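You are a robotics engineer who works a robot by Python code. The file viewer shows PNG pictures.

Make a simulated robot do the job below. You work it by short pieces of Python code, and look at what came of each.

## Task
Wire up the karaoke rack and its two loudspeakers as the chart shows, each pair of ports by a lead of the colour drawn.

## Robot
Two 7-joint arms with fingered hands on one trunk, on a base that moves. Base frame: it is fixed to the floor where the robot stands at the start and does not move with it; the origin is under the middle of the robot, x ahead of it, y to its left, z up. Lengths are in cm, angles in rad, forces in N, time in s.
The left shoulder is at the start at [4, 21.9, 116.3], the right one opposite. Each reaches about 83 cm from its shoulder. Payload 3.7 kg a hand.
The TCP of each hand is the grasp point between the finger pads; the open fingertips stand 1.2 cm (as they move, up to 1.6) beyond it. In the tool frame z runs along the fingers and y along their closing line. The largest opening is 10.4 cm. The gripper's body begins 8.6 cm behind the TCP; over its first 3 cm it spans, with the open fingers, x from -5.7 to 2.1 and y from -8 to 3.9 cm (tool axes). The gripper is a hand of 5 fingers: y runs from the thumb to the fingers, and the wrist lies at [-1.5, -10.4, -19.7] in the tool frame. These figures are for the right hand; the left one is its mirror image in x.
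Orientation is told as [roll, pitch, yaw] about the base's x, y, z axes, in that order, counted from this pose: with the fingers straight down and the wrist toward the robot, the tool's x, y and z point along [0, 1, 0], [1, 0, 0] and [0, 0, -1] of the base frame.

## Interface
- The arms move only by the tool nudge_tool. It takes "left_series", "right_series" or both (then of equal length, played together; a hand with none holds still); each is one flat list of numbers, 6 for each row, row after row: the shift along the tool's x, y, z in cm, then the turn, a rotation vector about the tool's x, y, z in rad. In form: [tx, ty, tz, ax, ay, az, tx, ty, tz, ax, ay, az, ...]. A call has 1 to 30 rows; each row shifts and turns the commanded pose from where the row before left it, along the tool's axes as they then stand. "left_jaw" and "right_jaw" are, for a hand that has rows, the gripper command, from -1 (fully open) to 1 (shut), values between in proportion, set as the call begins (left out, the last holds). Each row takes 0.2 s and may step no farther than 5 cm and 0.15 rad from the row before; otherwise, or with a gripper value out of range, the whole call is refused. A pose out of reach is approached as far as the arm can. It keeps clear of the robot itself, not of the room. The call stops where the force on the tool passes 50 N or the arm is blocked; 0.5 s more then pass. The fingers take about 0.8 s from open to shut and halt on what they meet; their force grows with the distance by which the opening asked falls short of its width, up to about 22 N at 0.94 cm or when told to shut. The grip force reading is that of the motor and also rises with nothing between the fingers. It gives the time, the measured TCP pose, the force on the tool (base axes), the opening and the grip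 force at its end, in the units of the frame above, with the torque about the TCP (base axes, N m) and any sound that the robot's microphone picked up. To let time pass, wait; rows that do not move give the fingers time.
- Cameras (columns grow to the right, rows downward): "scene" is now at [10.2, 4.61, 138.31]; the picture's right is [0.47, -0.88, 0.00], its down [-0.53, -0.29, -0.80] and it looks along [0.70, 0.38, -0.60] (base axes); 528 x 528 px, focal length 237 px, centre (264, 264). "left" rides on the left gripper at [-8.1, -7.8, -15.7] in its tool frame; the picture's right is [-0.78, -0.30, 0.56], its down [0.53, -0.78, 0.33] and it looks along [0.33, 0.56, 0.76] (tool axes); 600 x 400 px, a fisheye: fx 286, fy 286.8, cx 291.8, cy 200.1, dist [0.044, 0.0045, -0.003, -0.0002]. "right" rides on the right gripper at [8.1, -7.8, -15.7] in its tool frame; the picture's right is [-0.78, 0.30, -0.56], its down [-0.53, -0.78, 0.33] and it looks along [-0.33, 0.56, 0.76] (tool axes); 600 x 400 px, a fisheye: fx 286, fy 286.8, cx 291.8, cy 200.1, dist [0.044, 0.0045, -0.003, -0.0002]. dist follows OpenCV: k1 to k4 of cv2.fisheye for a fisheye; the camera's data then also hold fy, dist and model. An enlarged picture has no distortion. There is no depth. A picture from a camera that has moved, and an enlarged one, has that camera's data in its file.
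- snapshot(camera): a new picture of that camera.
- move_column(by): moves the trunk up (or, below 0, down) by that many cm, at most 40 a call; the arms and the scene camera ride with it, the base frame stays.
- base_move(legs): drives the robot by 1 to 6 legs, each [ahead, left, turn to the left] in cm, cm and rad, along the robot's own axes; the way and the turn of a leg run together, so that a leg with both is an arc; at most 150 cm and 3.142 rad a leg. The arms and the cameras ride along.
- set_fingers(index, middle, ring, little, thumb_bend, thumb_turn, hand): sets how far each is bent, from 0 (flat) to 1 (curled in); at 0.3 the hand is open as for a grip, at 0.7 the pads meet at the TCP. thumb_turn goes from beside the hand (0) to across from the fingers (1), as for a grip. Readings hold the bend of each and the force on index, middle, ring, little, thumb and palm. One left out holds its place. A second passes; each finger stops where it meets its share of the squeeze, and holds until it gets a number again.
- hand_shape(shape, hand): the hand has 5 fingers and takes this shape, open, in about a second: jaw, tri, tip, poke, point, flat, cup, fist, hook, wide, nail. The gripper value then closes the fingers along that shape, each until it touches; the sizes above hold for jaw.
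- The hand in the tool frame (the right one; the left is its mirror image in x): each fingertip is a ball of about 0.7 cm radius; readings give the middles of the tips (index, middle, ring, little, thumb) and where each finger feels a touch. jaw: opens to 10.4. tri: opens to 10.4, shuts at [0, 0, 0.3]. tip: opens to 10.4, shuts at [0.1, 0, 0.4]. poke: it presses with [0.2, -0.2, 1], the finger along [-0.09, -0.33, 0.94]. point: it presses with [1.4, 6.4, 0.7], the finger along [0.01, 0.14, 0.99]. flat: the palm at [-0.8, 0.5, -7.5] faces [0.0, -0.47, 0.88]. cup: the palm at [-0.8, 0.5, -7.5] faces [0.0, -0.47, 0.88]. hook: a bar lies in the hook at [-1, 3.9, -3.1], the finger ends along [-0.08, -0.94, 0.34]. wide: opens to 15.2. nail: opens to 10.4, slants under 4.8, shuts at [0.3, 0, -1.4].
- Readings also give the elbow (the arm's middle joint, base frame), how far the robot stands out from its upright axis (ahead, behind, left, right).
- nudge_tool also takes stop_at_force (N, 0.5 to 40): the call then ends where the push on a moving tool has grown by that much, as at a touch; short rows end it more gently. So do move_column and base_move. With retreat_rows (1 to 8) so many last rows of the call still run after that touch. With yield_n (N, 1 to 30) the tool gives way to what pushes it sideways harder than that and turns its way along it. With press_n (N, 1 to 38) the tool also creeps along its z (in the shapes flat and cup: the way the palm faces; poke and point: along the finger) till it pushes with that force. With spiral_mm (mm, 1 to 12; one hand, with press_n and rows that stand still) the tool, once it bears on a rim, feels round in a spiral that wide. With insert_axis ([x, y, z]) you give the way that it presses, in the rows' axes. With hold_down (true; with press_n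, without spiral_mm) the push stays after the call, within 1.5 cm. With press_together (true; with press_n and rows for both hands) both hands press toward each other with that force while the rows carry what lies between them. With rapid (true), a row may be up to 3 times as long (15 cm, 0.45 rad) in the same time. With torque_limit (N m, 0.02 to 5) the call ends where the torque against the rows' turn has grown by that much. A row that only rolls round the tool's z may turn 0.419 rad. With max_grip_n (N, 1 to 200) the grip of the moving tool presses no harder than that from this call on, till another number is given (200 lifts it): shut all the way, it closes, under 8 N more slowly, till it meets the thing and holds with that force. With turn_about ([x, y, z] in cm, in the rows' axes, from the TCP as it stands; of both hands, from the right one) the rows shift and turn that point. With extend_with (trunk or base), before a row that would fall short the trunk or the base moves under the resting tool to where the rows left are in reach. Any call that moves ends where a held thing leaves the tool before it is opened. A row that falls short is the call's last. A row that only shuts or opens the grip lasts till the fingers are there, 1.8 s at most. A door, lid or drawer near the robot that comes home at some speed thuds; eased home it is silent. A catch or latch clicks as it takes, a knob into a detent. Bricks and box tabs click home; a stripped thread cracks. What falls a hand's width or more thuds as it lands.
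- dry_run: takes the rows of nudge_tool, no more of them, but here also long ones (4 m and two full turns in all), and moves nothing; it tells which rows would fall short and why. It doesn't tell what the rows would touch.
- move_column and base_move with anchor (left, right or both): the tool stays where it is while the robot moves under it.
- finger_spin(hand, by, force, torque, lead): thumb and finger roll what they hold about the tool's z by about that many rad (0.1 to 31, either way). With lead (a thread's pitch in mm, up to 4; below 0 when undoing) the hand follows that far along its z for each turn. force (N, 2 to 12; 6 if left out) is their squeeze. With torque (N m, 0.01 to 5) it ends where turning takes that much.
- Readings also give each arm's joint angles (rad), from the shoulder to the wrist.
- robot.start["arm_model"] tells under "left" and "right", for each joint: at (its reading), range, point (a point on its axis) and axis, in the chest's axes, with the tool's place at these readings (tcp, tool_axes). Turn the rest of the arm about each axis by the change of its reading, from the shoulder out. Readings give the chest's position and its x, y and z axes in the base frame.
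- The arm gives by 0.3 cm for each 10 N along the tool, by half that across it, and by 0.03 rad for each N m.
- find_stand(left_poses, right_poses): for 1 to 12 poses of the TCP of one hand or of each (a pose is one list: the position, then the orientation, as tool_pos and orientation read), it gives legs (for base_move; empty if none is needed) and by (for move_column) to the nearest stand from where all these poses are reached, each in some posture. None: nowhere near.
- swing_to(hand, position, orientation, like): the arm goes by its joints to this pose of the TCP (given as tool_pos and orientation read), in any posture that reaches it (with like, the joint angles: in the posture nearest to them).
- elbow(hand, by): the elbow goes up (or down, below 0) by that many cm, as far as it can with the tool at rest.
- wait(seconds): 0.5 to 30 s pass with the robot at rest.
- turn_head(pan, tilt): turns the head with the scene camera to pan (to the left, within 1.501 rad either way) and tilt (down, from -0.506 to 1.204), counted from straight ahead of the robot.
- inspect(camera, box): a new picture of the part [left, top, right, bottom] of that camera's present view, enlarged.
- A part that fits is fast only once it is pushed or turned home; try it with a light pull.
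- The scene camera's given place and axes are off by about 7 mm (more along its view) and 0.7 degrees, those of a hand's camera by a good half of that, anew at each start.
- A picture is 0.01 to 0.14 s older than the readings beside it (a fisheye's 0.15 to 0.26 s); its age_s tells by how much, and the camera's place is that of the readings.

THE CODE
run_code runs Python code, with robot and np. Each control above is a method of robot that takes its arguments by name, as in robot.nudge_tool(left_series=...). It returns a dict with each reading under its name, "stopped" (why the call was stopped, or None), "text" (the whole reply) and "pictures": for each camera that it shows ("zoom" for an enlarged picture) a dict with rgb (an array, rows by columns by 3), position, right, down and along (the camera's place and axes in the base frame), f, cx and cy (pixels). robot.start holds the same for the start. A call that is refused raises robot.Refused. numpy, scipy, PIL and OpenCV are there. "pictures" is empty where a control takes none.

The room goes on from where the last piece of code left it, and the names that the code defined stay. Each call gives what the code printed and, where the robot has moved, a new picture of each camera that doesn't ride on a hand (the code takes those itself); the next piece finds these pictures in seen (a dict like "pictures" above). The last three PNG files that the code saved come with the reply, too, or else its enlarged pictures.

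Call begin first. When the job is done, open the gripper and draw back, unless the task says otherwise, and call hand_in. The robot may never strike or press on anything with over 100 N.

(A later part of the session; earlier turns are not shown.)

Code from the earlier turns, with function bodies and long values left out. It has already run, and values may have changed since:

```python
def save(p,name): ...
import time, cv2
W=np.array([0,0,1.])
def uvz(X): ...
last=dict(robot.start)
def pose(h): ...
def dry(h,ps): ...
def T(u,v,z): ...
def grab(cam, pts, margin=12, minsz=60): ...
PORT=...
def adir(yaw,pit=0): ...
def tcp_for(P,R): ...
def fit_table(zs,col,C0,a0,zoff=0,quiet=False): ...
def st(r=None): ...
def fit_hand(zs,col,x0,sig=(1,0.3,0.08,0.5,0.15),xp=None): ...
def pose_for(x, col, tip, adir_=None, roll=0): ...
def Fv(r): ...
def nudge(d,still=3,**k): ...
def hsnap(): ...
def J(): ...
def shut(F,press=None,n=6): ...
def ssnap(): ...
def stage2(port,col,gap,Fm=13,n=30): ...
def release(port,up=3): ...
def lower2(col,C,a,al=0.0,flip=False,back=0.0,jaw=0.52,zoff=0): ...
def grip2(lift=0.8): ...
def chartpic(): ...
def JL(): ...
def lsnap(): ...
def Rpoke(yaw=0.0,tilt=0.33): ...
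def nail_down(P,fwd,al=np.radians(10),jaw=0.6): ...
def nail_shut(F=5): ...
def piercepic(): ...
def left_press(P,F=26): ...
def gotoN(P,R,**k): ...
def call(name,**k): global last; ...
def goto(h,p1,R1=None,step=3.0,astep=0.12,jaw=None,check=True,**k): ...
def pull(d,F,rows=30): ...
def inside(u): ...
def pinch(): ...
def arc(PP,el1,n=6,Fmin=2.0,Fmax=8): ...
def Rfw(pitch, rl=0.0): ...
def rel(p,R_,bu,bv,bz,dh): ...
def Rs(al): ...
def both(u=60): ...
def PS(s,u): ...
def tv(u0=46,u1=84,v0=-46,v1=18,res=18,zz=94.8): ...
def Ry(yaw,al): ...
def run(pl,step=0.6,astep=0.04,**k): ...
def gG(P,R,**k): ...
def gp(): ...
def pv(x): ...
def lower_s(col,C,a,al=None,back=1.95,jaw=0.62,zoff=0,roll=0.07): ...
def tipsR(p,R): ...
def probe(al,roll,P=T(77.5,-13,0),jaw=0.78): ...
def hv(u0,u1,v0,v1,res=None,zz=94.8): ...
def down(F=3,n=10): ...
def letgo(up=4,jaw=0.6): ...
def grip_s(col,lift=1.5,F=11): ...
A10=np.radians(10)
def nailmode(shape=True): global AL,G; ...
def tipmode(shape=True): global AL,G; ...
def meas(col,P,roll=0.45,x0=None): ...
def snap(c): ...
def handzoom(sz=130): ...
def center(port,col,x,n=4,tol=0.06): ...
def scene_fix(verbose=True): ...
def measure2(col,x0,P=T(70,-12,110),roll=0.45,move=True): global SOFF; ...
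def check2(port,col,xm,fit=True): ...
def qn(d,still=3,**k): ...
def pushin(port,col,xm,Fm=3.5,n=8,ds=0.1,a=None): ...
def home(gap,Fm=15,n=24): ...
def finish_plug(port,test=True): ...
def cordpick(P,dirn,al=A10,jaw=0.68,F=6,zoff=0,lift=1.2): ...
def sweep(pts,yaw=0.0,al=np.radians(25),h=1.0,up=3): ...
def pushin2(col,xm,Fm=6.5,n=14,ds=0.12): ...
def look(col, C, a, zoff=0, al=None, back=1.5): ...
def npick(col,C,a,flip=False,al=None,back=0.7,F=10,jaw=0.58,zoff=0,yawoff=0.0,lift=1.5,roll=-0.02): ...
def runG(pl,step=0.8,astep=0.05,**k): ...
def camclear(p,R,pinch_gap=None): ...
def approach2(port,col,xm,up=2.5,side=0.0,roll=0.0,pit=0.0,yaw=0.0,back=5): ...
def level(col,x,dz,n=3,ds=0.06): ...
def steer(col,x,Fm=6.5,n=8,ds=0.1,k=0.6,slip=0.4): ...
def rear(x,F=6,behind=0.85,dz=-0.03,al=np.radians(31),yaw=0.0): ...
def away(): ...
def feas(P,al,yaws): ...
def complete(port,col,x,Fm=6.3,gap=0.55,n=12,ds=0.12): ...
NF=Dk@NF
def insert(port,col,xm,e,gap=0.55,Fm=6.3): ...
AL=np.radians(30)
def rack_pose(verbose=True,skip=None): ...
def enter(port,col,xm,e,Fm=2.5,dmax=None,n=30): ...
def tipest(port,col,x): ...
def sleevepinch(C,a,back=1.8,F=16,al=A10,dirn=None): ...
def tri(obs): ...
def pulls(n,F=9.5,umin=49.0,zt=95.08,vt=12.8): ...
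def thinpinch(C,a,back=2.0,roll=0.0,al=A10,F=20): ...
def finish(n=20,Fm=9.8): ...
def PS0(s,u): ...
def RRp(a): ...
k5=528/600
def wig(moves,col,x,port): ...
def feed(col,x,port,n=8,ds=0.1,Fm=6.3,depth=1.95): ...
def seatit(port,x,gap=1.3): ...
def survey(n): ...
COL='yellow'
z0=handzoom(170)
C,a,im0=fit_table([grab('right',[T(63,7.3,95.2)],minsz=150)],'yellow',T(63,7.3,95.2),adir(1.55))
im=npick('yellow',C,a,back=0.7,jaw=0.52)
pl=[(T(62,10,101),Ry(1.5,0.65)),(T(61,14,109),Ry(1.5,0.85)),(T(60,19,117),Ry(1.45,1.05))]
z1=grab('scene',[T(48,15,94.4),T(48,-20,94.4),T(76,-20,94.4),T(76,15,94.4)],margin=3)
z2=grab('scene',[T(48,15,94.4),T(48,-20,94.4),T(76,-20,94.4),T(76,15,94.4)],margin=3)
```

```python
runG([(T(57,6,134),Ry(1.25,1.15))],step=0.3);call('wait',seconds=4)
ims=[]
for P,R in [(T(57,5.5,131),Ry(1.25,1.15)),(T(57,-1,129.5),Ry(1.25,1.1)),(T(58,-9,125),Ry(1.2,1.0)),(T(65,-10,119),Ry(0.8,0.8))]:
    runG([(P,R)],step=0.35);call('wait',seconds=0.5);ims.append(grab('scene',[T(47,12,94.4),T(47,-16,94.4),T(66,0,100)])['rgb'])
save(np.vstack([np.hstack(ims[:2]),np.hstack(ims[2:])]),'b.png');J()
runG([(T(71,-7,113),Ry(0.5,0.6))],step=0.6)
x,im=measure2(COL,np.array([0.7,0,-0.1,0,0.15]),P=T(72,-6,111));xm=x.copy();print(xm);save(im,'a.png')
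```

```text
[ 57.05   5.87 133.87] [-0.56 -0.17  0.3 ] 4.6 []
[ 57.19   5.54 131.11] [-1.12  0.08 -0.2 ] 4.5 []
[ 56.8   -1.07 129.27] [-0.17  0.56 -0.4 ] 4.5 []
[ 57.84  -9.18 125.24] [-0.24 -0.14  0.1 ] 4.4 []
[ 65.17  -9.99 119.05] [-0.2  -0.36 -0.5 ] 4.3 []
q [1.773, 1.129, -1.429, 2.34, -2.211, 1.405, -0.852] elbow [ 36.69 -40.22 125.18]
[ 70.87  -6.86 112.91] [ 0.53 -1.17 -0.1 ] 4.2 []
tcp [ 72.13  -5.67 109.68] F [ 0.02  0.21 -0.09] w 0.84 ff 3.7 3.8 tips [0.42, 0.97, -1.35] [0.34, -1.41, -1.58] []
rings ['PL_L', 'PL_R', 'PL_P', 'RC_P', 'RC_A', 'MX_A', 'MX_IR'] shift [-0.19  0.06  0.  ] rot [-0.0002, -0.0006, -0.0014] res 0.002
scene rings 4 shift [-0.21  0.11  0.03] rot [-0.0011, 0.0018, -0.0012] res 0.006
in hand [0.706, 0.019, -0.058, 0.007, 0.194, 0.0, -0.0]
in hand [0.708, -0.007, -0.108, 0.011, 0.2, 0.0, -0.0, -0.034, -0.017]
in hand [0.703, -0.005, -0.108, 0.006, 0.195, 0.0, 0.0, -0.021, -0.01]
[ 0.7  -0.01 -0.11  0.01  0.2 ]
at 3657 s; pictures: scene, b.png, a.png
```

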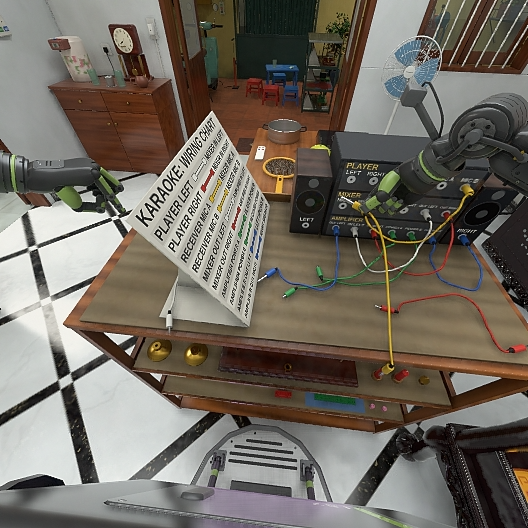

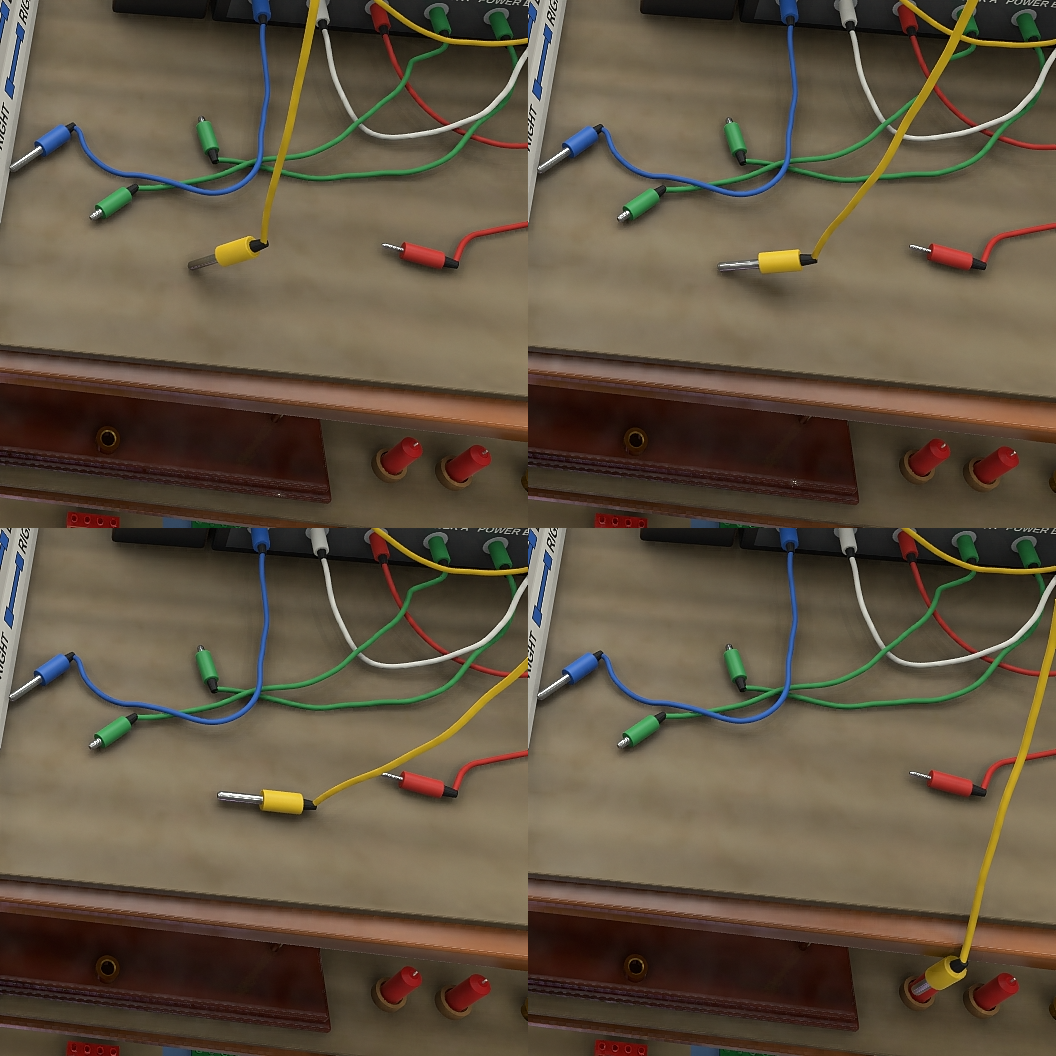

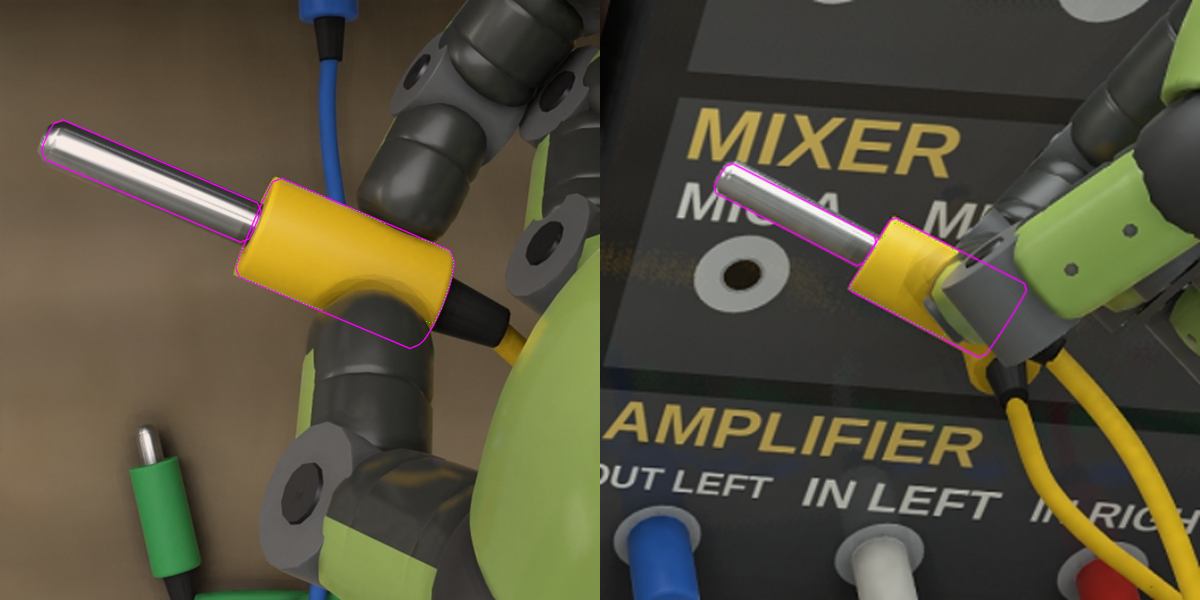

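```python
r=shut(12,n=4);st(r)
x,im=measure2(COL,xm,P=T(72,-6,111),move=False);xm=x.copy();print(xm)
p1,R=pose_for(xm,COL,PORT['MX_A']-NF*4.5+3*W,NF)
gG(T(70,-4.5,110),R,step=1.0,astep=0.07)
x,e=approach2('MX_A',COL,xm,up=2.5,back=4,pit=0.0)
x,e=enter('MX_A',COL,xm,e,Fm=2.2)
xf,im=fit_hand([handzoom(115)],COL,x,sig=(0.5,0.3,0.03,0.4,0.1));print(e);save(im,'a.png')
```

```text
tcp [ 72.14  -5.68 109.68] F [ 0.07  0.14 -0.27] w 0.72 ff 4.6 4.8 tips [0.42, 0.97, -1.35] [0.35, -1.43, -1.52] []
tcp [ 72.13  -5.67 109.68] F [-0.15 -0.14 -0.13] w 0.72 ff 4.7 4.8 tips [0.42, 0.97, -1.35] [0.35, -1.43, -1.52] []
rings ['PL_L', 'PL_R', 'PL_P', 'RC_P', 'RC_A', 'MX_A', 'MX_IR'] shift [-0.19  0.05  0.  ] rot [-0.0005, -0.0007, -0.0015] res 0.002
scene rings 4 shift [-0.19  0.1   0.03] rot [-0.0011, 0.0019, -0.0011] res 0.005
in hand [0.748, 0.003, -0.127, -0.05, 0.203, 0.0, -0.0]
in hand [0.75, -0.021, -0.172, -0.039, 0.219, 0.0, -0.0, -0.038, 0.024]
in hand [0.745, -0.004, -0.138, -0.038, 0.218, 0.0, 0.0, -0.017, -0.004]
[ 0.74 -0.   -0.14 -0.04  0.22]
camera to face with pin 60% in: 0.39
tip-port [-0.56  0.34 -0.23] dir [ 0.06 -0.  ] dx [-0.04  0.05  0.05]
tip-port [-0.66 -0.06 -0.06] dir [ 0.05 -0.  ] dx [-0.05  0.06  0.05]
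tip-port [-0.77  0.2  -0.01] dir [ 0.05 -0.  ] dx [-0.04  0.06  0.05]
tip-port [-0.61  0.03  0.01] dir [ 0.05 -0.  ] dx [-0.05  0.06  0.05]
q [1.871, 0.262, -1.998, 1.412, -1.772, 1.717, -0.422] elbow [ 51.23 -18.6  130.05]
tcp [ 75.48  -5.05 104.11] F [ 0.14 -0.09 -0.42] w 0.72 ff 5.0 5.1 tips [0.42, 0.97, -1.35] [0.29, -1.43, -1.59] []
F [-0.31  0.36 -0.03] w 0.72 5.0 [] tip-port [-0.45 -0.04  0.12] dir [ 0.05 -0.  ] dx [-0.05  0.06  0.04]
F [-0.    0.03 -0.29] w 0.72 5.1 [] tip-port [-0.25  0.06  0.03] dir [ 0.05 -0.  ] dx [-0.05  0.06  0.04]
F [-0.18  0.16 -0.23] w 0.72 5.1 [] tip-port [-0.25  0.06  0.04] dir [ 0.05 -0.  ] dx [-0.04  0.06  0.04]
F [-0.42 -0.38 -0.11] w 0.72 5.1 [] tip-port [-0.15 -0.13  0.04] dir [ 0.05 -0.01] dx [-0.05  0.06  0.05]
F [-0.19 -0.24 -0.44] w 0.72 5.2 [] tip-port [0.13 0.01 0.04] dir [ 0.05 -0.01] dx [-0.05  0.06  0.04]
F [-0.17 -0.08 -0.43] w 0.72 5.1 [] tip-port [ 0.05 -0.    0.01] dir [ 0.05 -0.  ] dx [-0.05  0.06  0.04]
F [-0.   -0.02 -0.28] w 0.72 5.1 [] tip-port [ 0.29  0.02 -0.23] dir [ 0.05 -0.01] dx [-0.05  0.06  0.04]
F [ 0.13  0.2  -0.3 ] w 0.72 5.0 [] tip-port [ 0.52 -0.1  -0.05] dir [ 0.05 -0.  ] dx [-0.04  0.06  0.04]
F [-0.32 -0.12 -0.37] w 0.72 5.1 [] tip-port [ 0.56 -0.15 -0.1 ] dir [ 0.03 -0.  ] dx [-0.05  0.05  0.03]
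F [-0.01 -0.34 -0.26] w 0.72 5.2 [] tip-port [ 0.87 -0.13 -0.05] dir [ 0.04 -0.  ] dx [-0.05  0.05  0.03]
F [ 0.15 -0.13 -0.03] w 0.72 5.3 [] tip-port [ 1.06 -0.13 -0.03] dir [ 0.03 -0.  ] dx [-0.05  0.05  0.02]
F [-0.53  0.26  0.02] w 0.71 5.4 [] tip-port [ 1.29 -0.07 -0.12] dir [ 0.03 -0.  ] dx [-0.06  0.06  0.03]
F [-3.06  0.78  0.05] w 0.63 9.9 [] tip-port [ 1.32 -0.19 -0.16] dir [ 0.02 -0.  ] dx [-0.1   0.05  0.02]
in hand [0.633, 0.031, -0.198, -0.045, 0.169, 0.0, -0.0]
[ 1.32 -0.19 -0.16]
at 3685 s; pictures: scene, a.png
```

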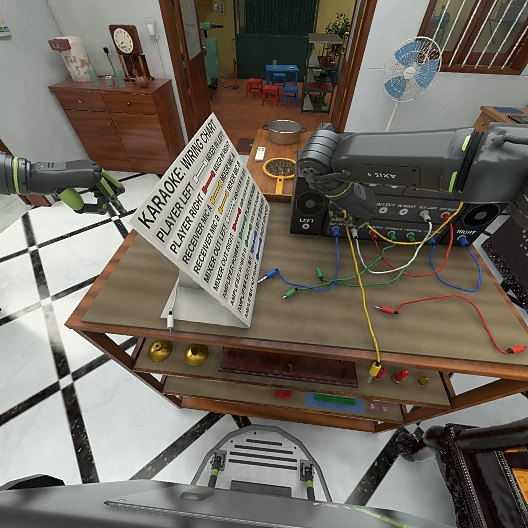

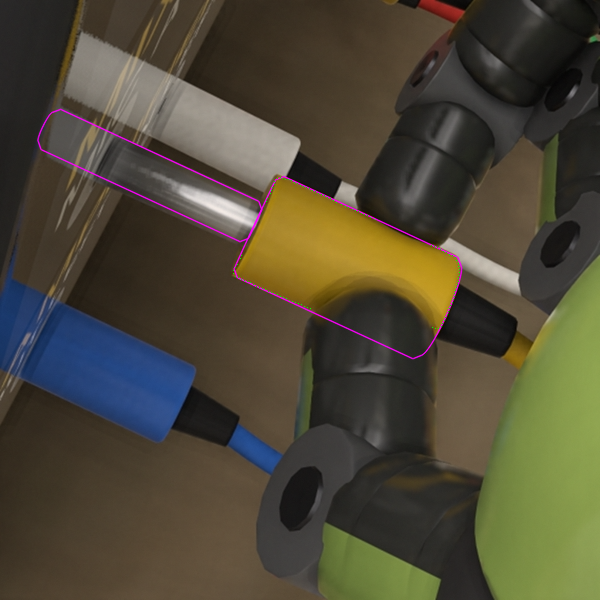

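```python
xf,im=feed(COL,x,'MX_A',n=12,depth=2.05);save(im,'a.png')
```

```text
[np.float64(0.1), np.float64(0.05), np.float64(0.0)] F [-4.9   0.38  0.11] tip [ 1.46 -0.26 -0.39] dir [ 0.01 -0.04] x [ 0.61  0.01 -0.2  -0.04  0.18] 10.4 []
[np.float64(0.1), np.float64(0.02), np.float64(0.01)] F [-5.36 -0.06  0.03] tip [ 1.29 -0.32 -0.26] dir [ 0.01 -0.04] x [ 0.6   0.   -0.2  -0.04  0.18] 10.5 []
[np.float64(0.04), np.float64(-0.0), np.float64(0.0)] F [-6.22  0.38  0.08] tip [ 1.32 -0.34 -0.3 ] dir [-0.   -0.05] x [ 0.58 -0.   -0.21 -0.04  0.17] 10.5 []
[np.float64(0.04), np.float64(0.02), np.float64(0.0)] F [-6.01  0.27  0.49] tip [ 1.49 -0.32 -0.3 ] dir [-0.   -0.04] x [ 0.58 -0.   -0.21 -0.04  0.18] 10.6 []
[np.float64(0.04), np.float64(0.02), np.float64(0.03)] F [-5.84  0.1   0.16] tip [ 1.5  -0.3  -0.29] dir [-0.   -0.04] x [ 0.58 -0.   -0.21 -0.04  0.18] 10.4 []
[np.float64(0.04), np.float64(0.01), np.float64(0.01)] F [-3.69  0.53 -0.02] tip [ 1.79 -0.26 -0.38] dir [-0.01 -0.04] x [ 0.62  0.03 -0.2  -0.06  0.18] 9.7 []
[np.float64(0.1), np.float64(0.03), np.float64(-0.0)] F [-3.82  0.62  0.09] tip [ 1.82 -0.24 -0.39] dir [-0.01 -0.05] x [ 0.63  0.03 -0.21 -0.06  0.17] 9.7 []
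[np.float64(0.1), np.float64(0.04), np.float64(0.01)] F [-3.75  0.19 -0.09] tip [ 1.94 -0.17 -0.27] dir [-0.02 -0.05] x [ 0.63  0.03 -0.21 -0.06  0.17] 9.7 []
[np.float64(0.1), np.float64(0.01), np.float64(-0.01)] F [-2.88 -0.5  -0.03] tip [ 2.11 -0.28 -0.2 ] dir [-0.03 -0.04] x [ 0.64  0.01 -0.2  -0.07  0.18] 10.2 []
at 3693 s; pictures: scene, a.png
```

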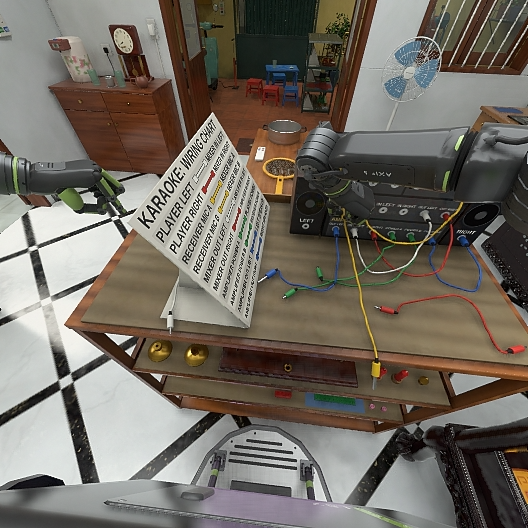

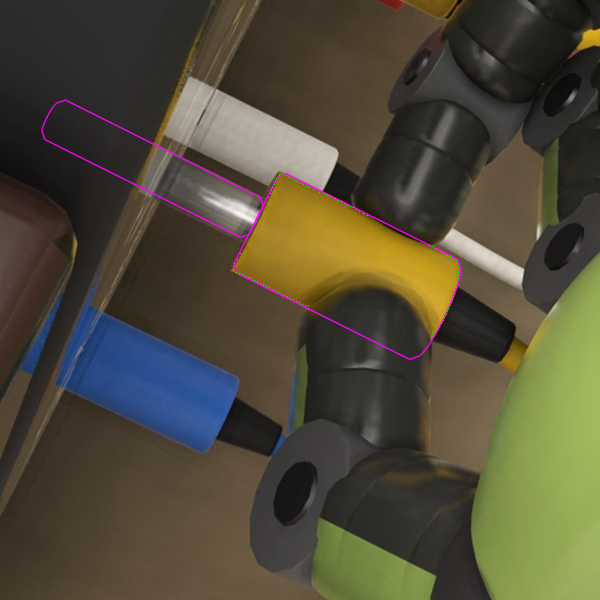

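```python
xf[2]=xm[2]-0.02;xf[4]=xm[4]
ok,im=seatit('MX_A',xf);save(im,'a.png');print(ok)
if ok: qn([-2,0,2]);away();save(tv(u0=40),'b.png')
```

```text
tcp [ 76.87  -4.89 103.71] F [-0.3  -0.4   0.04] w 0.1 ff 5.2 3.8 tips [0.43, 0.52, -1.32] [0.31, -1.16, -1.52] []
[[0.39, 0.09, -1.28], None, None, None, [0.34, -0.46, -1.43]]
-0.02 F [-2.92 -0.65  0.02] w 0.11 6.6 4.3 []
0.02 F [-4.26 -0.63  0.08] w 0.1 7.5 4.4 []
0.13 F [-7.24 -0.56  0.26] w 0.13 10.2 5.1 []
0.18 F [-10.03  -0.09   0.47] w 0.19 12.4 5.4 []
0.22 F [-10.78   0.19  -0.13] w 0.19 13.7 5.4 []
0.54 F [-8.42 -0.5  -0.11] w 0.19 11.4 5.0 []
0.71 F [-8.21 -0.73 -0.05] w 0.19 11.1 5.0 []
0.74 F [-8.29 -0.85 -0.12] w 0.19 11.6 5.0 []
0.83 F [-8.98  0.63 -0.21] w 0.2 11.8 5.7 []
1.05 F [-8.95 -0.28  0.22] w 0.2 12.1 5.2 []
1.21 F [-9.62  0.01  0.57] w 0.21 12.9 5.7 []
1.32 F [-10.2    0.     0.75] w 0.21 12.9 5.6 ['heard: snap']
home F [-11.26   0.16  -0.08] []
pull [ 4.78  0.38 -0.05] []
True
at 3726 s; pictures: scene, a.png, b.png
```

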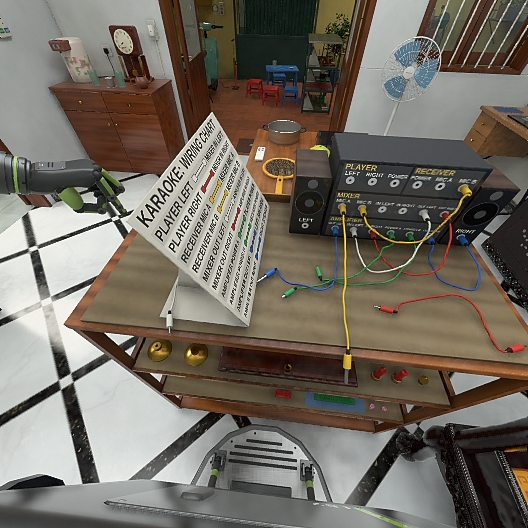

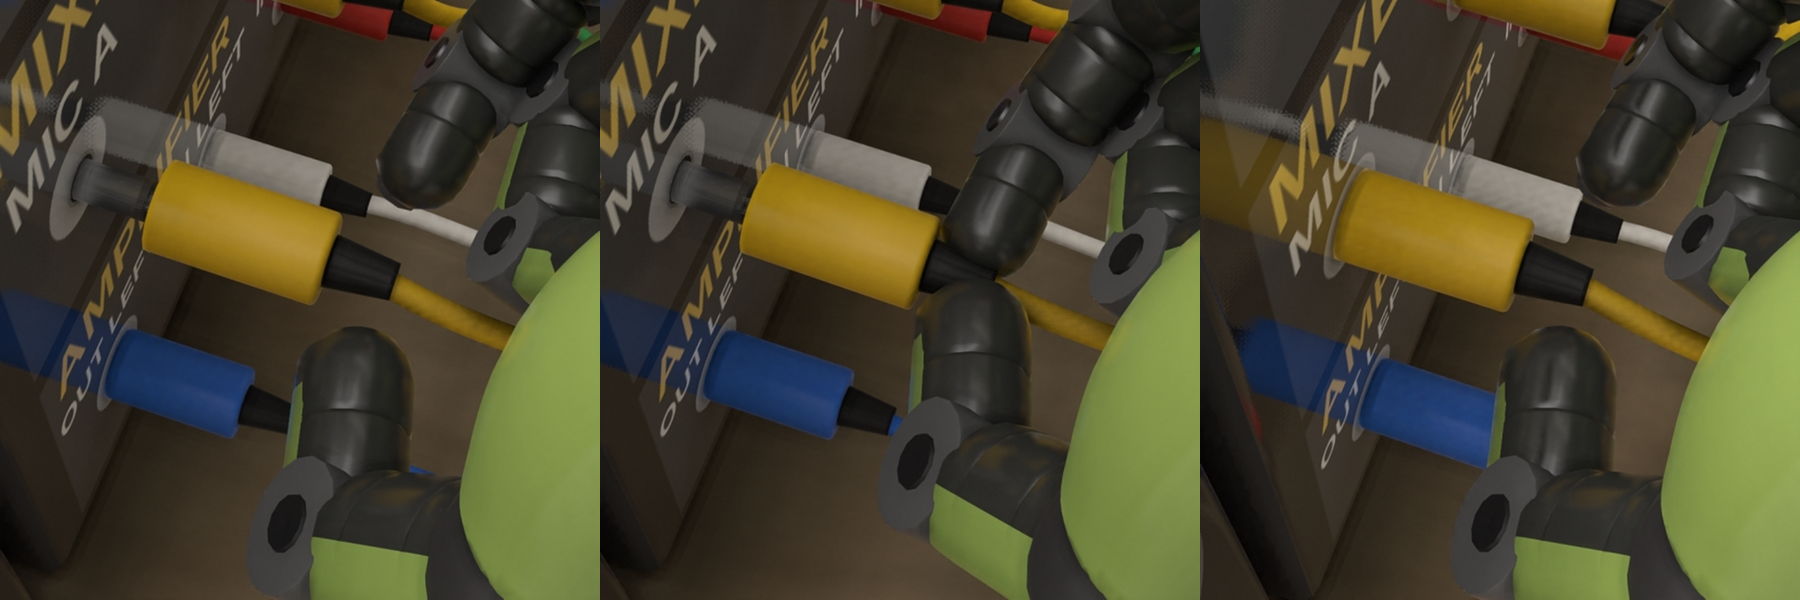

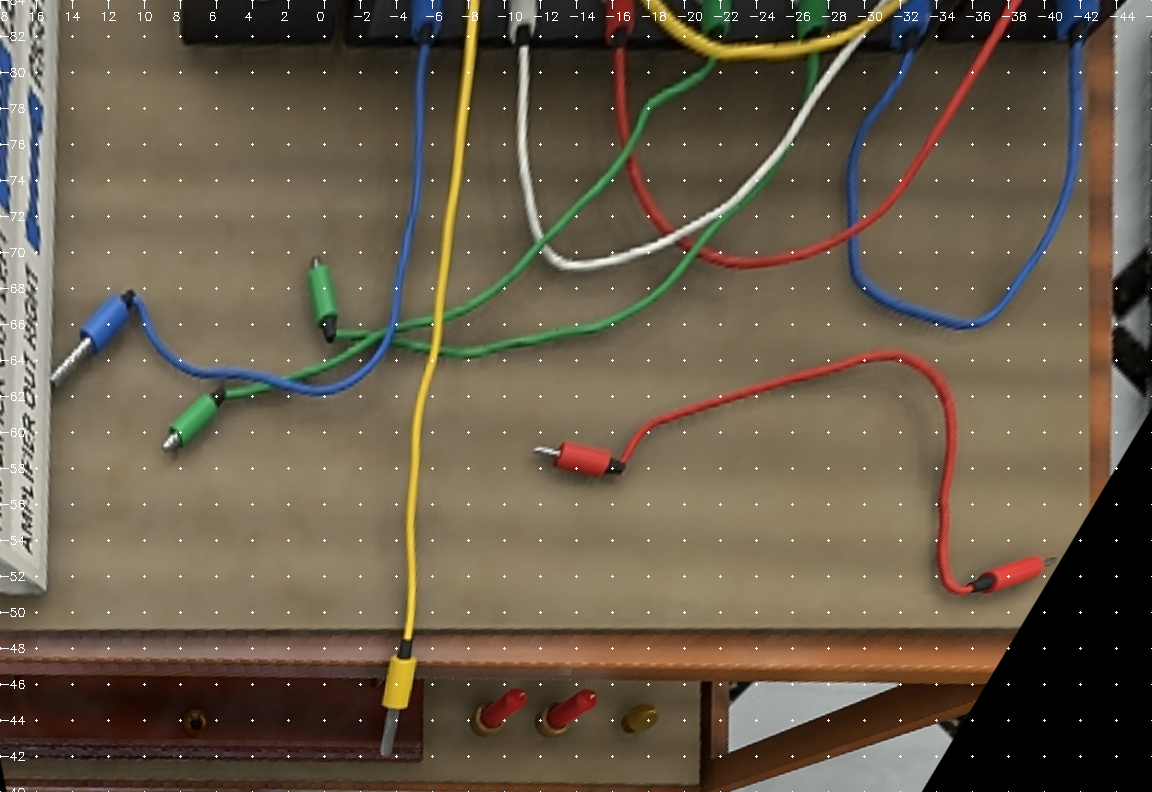

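```python
print(last['trunk travel left (down, up)'])
gG(T(60,-15,110),Ry(0.2,0.3),step=2,astep=0.1)
for yw,al_ in [(0,0.17),(0,0.0),(-0.3,0.17),(-0.3,0),(-0.6,0.1)]:
    R=Ry(yw,al_);d=dry('right',[(tcp_for(T(52,-5,102),R),R),(tcp_for(T(48.3,-4.6,98),R),R),(tcp_for(T(48.3,-4.6,94.8),R),R)])['text'];print(yw,al_,d[:130].replace('\n',' '))
gG(T(54,-9,103),Ry(-0.2,0.15),step=1.5,astep=0.1);call('wait',seconds=0.6);J()
za=grab('right',[T(47,-4.5,94)],minsz=140);zs=grab('scene',[T(47,-4.5,94)],minsz=60)
save(np.hstack([za['rgb'],cv2.resize(zs['rgb'],(600,600))]),'a.png')
```

```text
[-45.3, 1.8]
0 0.17 every row is in reach right fingertips at the last pose, as now bent (base frame): [[48.5, 5.7, 95.0], [46.2, 7.5, 98.0], [44.5, 7
0 0.0 every row is in reach right fingertips at the last pose, as now bent (base frame): [[48.5, 5.7, 95.0], [46.7, 7.7, 98.3], [45.1, 7
-0.3 0.17 every row is in reach right fingertips at the last pose, as now bent (base frame): [[47.8, 5.7, 95.0], [46.2, 8.0, 98.0], [44.5, 8
-0.3 0 every row is in reach right fingertips at the last pose, as now bent (base frame): [[47.8, 5.7, 95.0], [46.7, 8.0, 98.3], [45.1, 8
-0.6 0.1 every row is in reach right fingertips at the last pose, as now bent (base frame): [[47.2, 5.8, 95.0], [46.5, 8.5, 98.1], [45.0, 9
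q [2.026, 0.463, -2.082, 2.145, -1.389, 1.778, 0.209] elbow [ 47.93 -24.59 133.48]
at 3731 s; pictures: scene, a.png
```

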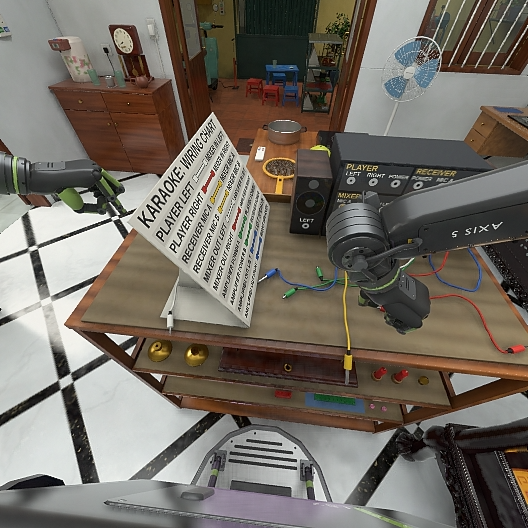

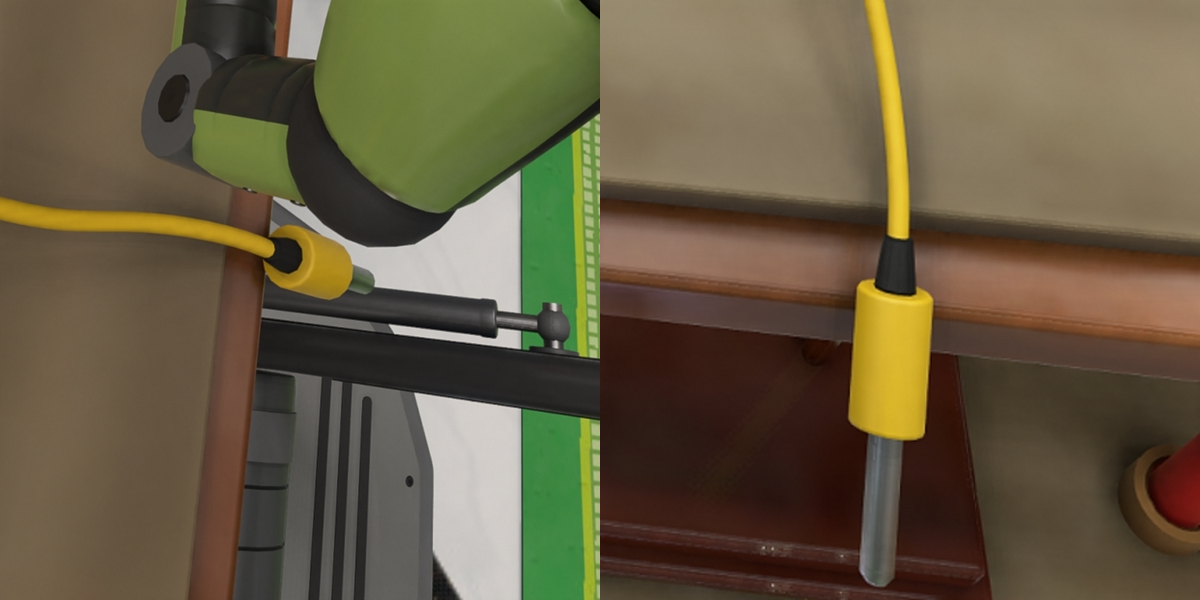

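```python
s1=tri([(za,(274,250)),(zs,(299*k5,240*k5))]);s2=tri([(za,(292,256)),(zs,(296*k5,290*k5))]);s3=tri([(za,(366,282)),(zs,(277*k5,580*k5))])
print(uvz(s1),uvz(s2),uvz(s3))
S=s1*0.65+s2*0.35-0.15*W;R=Ry(0.0,0.1)
gG(S+5*W,R,step=1.0,jaw=0.6);gG(S+1.5*W,R,step=0.5,stop_at_force=2.5,check=False);call('wait',seconds=0.5);z0=handzoom(130)
r=gG(S,R,step=0.3,stop_at_force=2.5,check=False);call('wait',seconds=0.5);z1=handzoom(130);print(uvz(gp()));J()
r=shut(6,n=6);st(r);print(r.get('right_touch'))
save(np.hstack([z0['rgb'],z1['rgb'],handzoom(130)['rgb']]),'a.png')
```

```text
[48.35 -4.6  95.  ] [47.56 -4.59 94.47] [43.2  -4.59 91.02]
[48.01 -4.87 94.46]
q [1.819, 0.243, -2.154, 2.246, -1.545, 1.655, 0.394] elbow [ 52.01 -18.27 128.15]
tcp [47.78 -5.12 93.1 ] F [0.18 0.06 0.04] w 0.41 ff 2.1 2.0 tips [0.44, 0.67, -1.37] [0.2, -1.21, -1.47] []
[[0.21, 0.22, -1.43], None, None, None, [0.11, -0.62, -1.34]]
at 3741 s; pictures: scene, a.png
```

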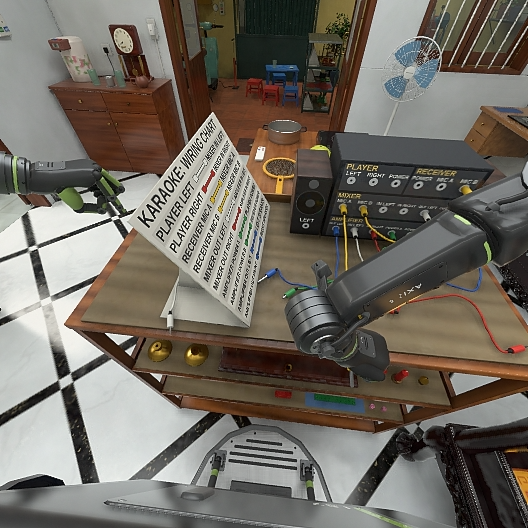

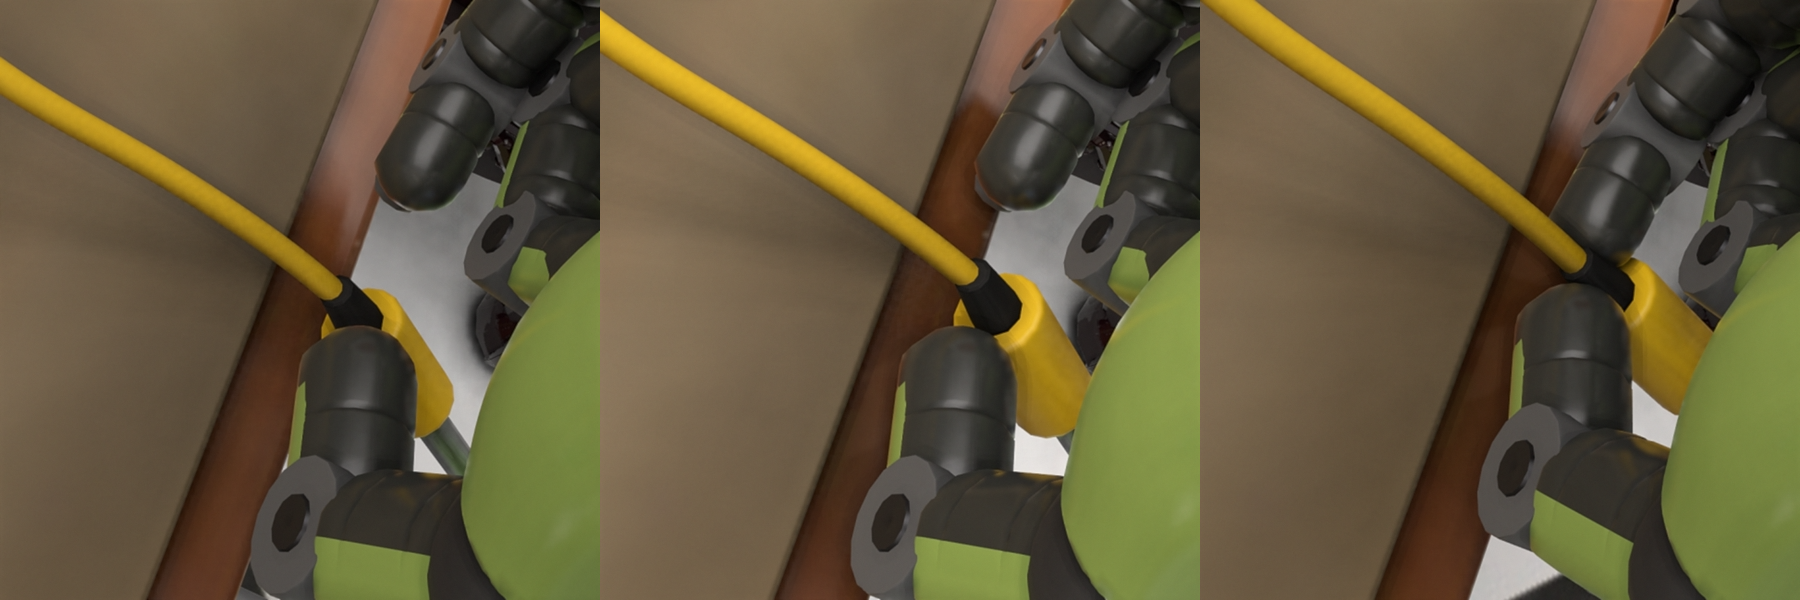

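```python
r=shut(14,n=3);st(r)
pl=[(T(49.5,-5,99),Ry(0.0,0.1)),(T(51,-12,100),Ry(0.7,0.1)),(T(54,-20,100),Ry(1.5,0.1)),(T(59,-26,100),Ry(2.0,0.1)),(T(55.5,-22.5,99),Ry(2.0,0.05))]
d=dry('right',[(tcp_for(P,R),R) for P,R in pl])['text'];print(d[:300])
if not d.startswith('every'):
    pl[3]=(pl[3][0],Ry(1.7,0.1));pl[4]=(pl[4][0],Ry(1.7,0.05))
runG(pl,step=0.7,astep=0.07,stop_at_force=3);J()
save(cv2.resize(hsnap()['rgb'],(1200,800)),'r.png')
```

```text
tcp [47.78 -5.12 93.1 ] F [ 0.41 -0.04 -0.09] w 0.24 ff 5.0 5.2 tips [0.38, 0.58, -1.45] [0.19, -1.16, -1.53] []
right hand would fall short: row 2, 3, 4, 5 (row 2: joint 4 at its end (1 is at the shoulder); short by 1.6 cm and 0.14 rad; another posture of the arm reaches the last pose; with extend_with the robot looks for a place from which the rows are in reach)
right fingertips at the last pose, as now bent
right hand would fall short: row 2, 3, 4, 5 (row 2: joint 4 at its end (1 is at the shoulder); short by 1.6 cm and 0.14 rad; another posture of the arm reaches the last pose; with extend_with the robot looks for a place from which the rows are in reach)
right fingertips at the last pose, as now bent (base frame): [[60.3, -6.9, 99.2], [60.0, -8.6, 103.6], [60.5, -10.2, 104.2], [60.8, -11.5, 104.6], [58.8, -7.8, 99.3]]
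Traceback (most recent call last):
  File "code311", line 6, in <module>
    runG(pl,step=0.7,astep=0.07,stop_at_force=3);J()
    ~~~~^^^^^^^^^^^^^^^^^^^^^^^^^^^^^^^^^^^^^^^^
  File "code176", line 3, in runG
    if not d['text'].startswith('every'): print(d['text'][:600]);raise RuntimeError('dry')
                                                                 ^^^^^^^^^^^^^^^^^^^^^^^^^
RuntimeError: dry
at 3742 s; pictures: scene
```

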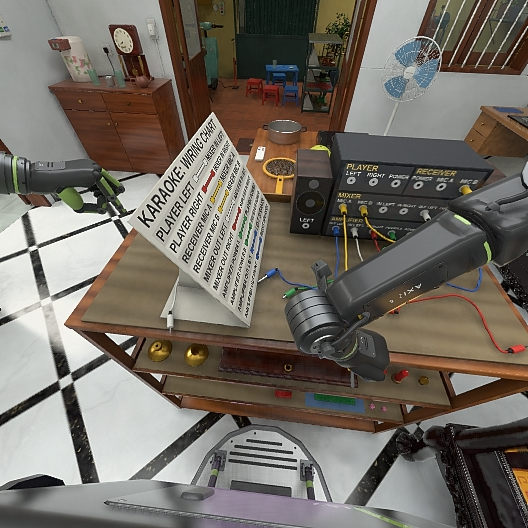

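```python
for yw,Pf in [(1.9,(57,-25)),(1.6,(57,-25)),(1.35,(57,-25)),(1.2,(56,-24))]:
    pl=[(T(50,-5,99),Ry(0.0,0.1)),(T(55,-14,100),Ry(0.0,0.1)),(T(60,-25,100),Ry(0.6,0.05)),(T(61,-27,100),Ry(yw,0.0)),(T(*Pf,98.5),Ry(yw,0.0)),(T(*Pf,95.5),Ry(yw,0.0))]
    d=dry('right',[(tcp_for(P,R),R) for P,R in pl])['text'];print(yw,d[:140].replace('\n',' '))
    if d.startswith('every'): break
if d.startswith('every'):
    runG(pl[:-1],step=0.7,astep=0.07,stop_at_force=3);J()
save(cv2.resize(hsnap()['rgb'],(1200,800)),'r.png')
```

```text
1.9 every row is in reach right fingertips at the last pose, as now bent (base frame): [[62.3, -8.8, 95.7], [62.2, -10.3, 100.1], [63.0, -11.8, 
[50.13 -4.89 99.17] [-0.51 -0.8  -0.4 ] 5.0 []
[ 54.96 -13.99  99.97] [ 0.1   0.39 -0.4 ] 4.9 []
[ 60.16 -25.09 100.12] [ 0.17 -0.15 -0.6 ] 5.0 []
[ 60.92 -26.87 100.02] [ 0.63  0.46 -0.8 ] 4.8 []
[ 56.94 -24.99  98.42] [-0.27 -0.65  0.1 ] 4.8 []
q [1.957, 1.611, -2.119, 2.164, -1.866, 0.817, -2.826] elbow [ 22.21 -43.68 120.98]
at 3762 s; pictures: scene, r.png
```

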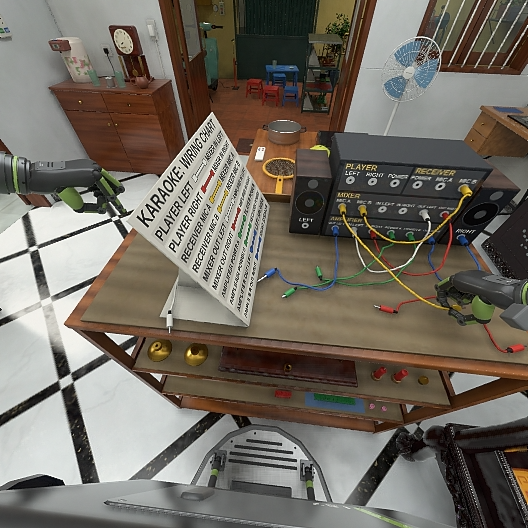

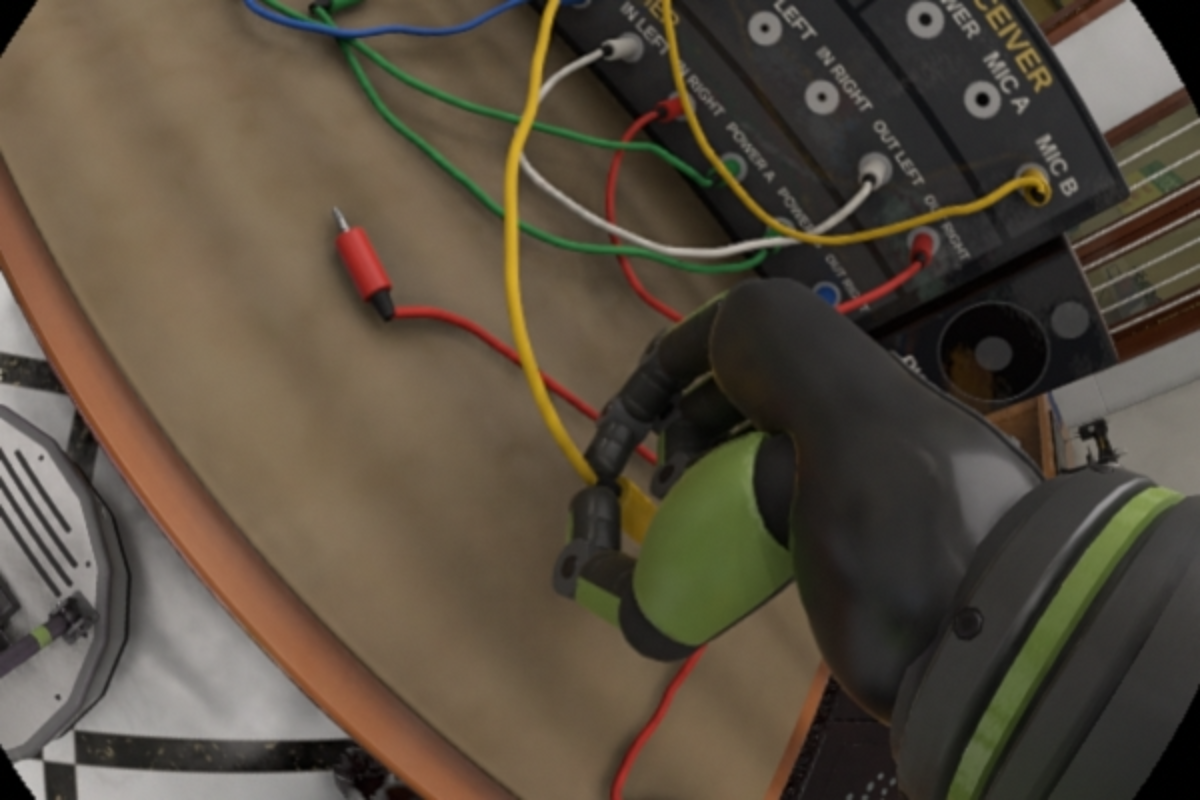

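```python
goto('right',pose('right')[0]-2.8*W,step=0.3,stop_at_force=2.5,check=False);st()
for i in range(8):
    r=nudge([-0.25,-0.2,0]);
    if np.hypot(*Fv(r)[:2])>1.6: break
nudge([0.4,0.3,0])
call('nudge_tool',right_series=[0]*24,right_jaw=0.8);call('nudge_tool',right_series=[0]*24,right_jaw=0.55);call('wait',seconds=0.7);z0=hsnap()
goto('right',pose('right')[0]+4*W,step=0.5);call('wait',seconds=0.7);z1=hsnap()
runG([(T(60,-27,104),Ry(0.8,0.2)),(T(58,-24,106),Ry(-0.4,0.4)),(T(56,-22,103),Ry(-1.4,AL))],step=1.5,astep=0.12);call('wait',seconds=0.6);J()
save(np.vstack([np.hstack([z0['rgb'],z1['rgb']]),cv2.resize(hsnap()['rgb'],(1200,800))]),'r.png')
```

```text
tcp [ 57.54 -25.42  94.29] F [0.1  0.39 0.2 ] w 0.23 ff 4.6 4.6 tips [0.38, 0.58, -1.45] [0.19, -1.16, -1.53] []
tcp [ 57.1  -25.58  94.24] F [0.79 0.69 0.24] w 0.18 ff 4.9 4.3 [0.38, 0.58, -1.45] [0.19, -1.16, -1.53] []
tcp [ 56.85 -25.61  94.37] F [1.04 0.95 0.19] w 0.18 ff 5.0 4.2 [0.38, 0.58, -1.45] [0.19, -1.16, -1.53] []
tcp [ 56.74 -25.93  94.16] F [1.75 1.23 0.58] w 0.17 ff 8.9 9.3 [0.53, 0.69, -1.43] [0.32, -0.85, -1.64] []
tcp [ 57.01 -25.57  94.22] F [0.48 0.95 0.76] w 0.12 ff 5.4 5.0 [0.41, 0.59, -1.28] [0.32, -0.93, -1.58] []
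[ 59.93 -26.87 103.78] [ 0.31 -0.39 -0.4 ] 0.1 []
[ 58.09 -23.69 106.23] [ 0.07 -0.53 -0.5 ] 0.1 []
[ 55.84 -22.15 102.94] [-0.32 -0.02  1.6 ] 0.0 []
q [1.95, 0.653, -2.215, 1.738, -1.189, 1.927, 0.93] elbow [ 46.35 -30.27 130.18]
at 3783 s; pictures: scene, r.png
```

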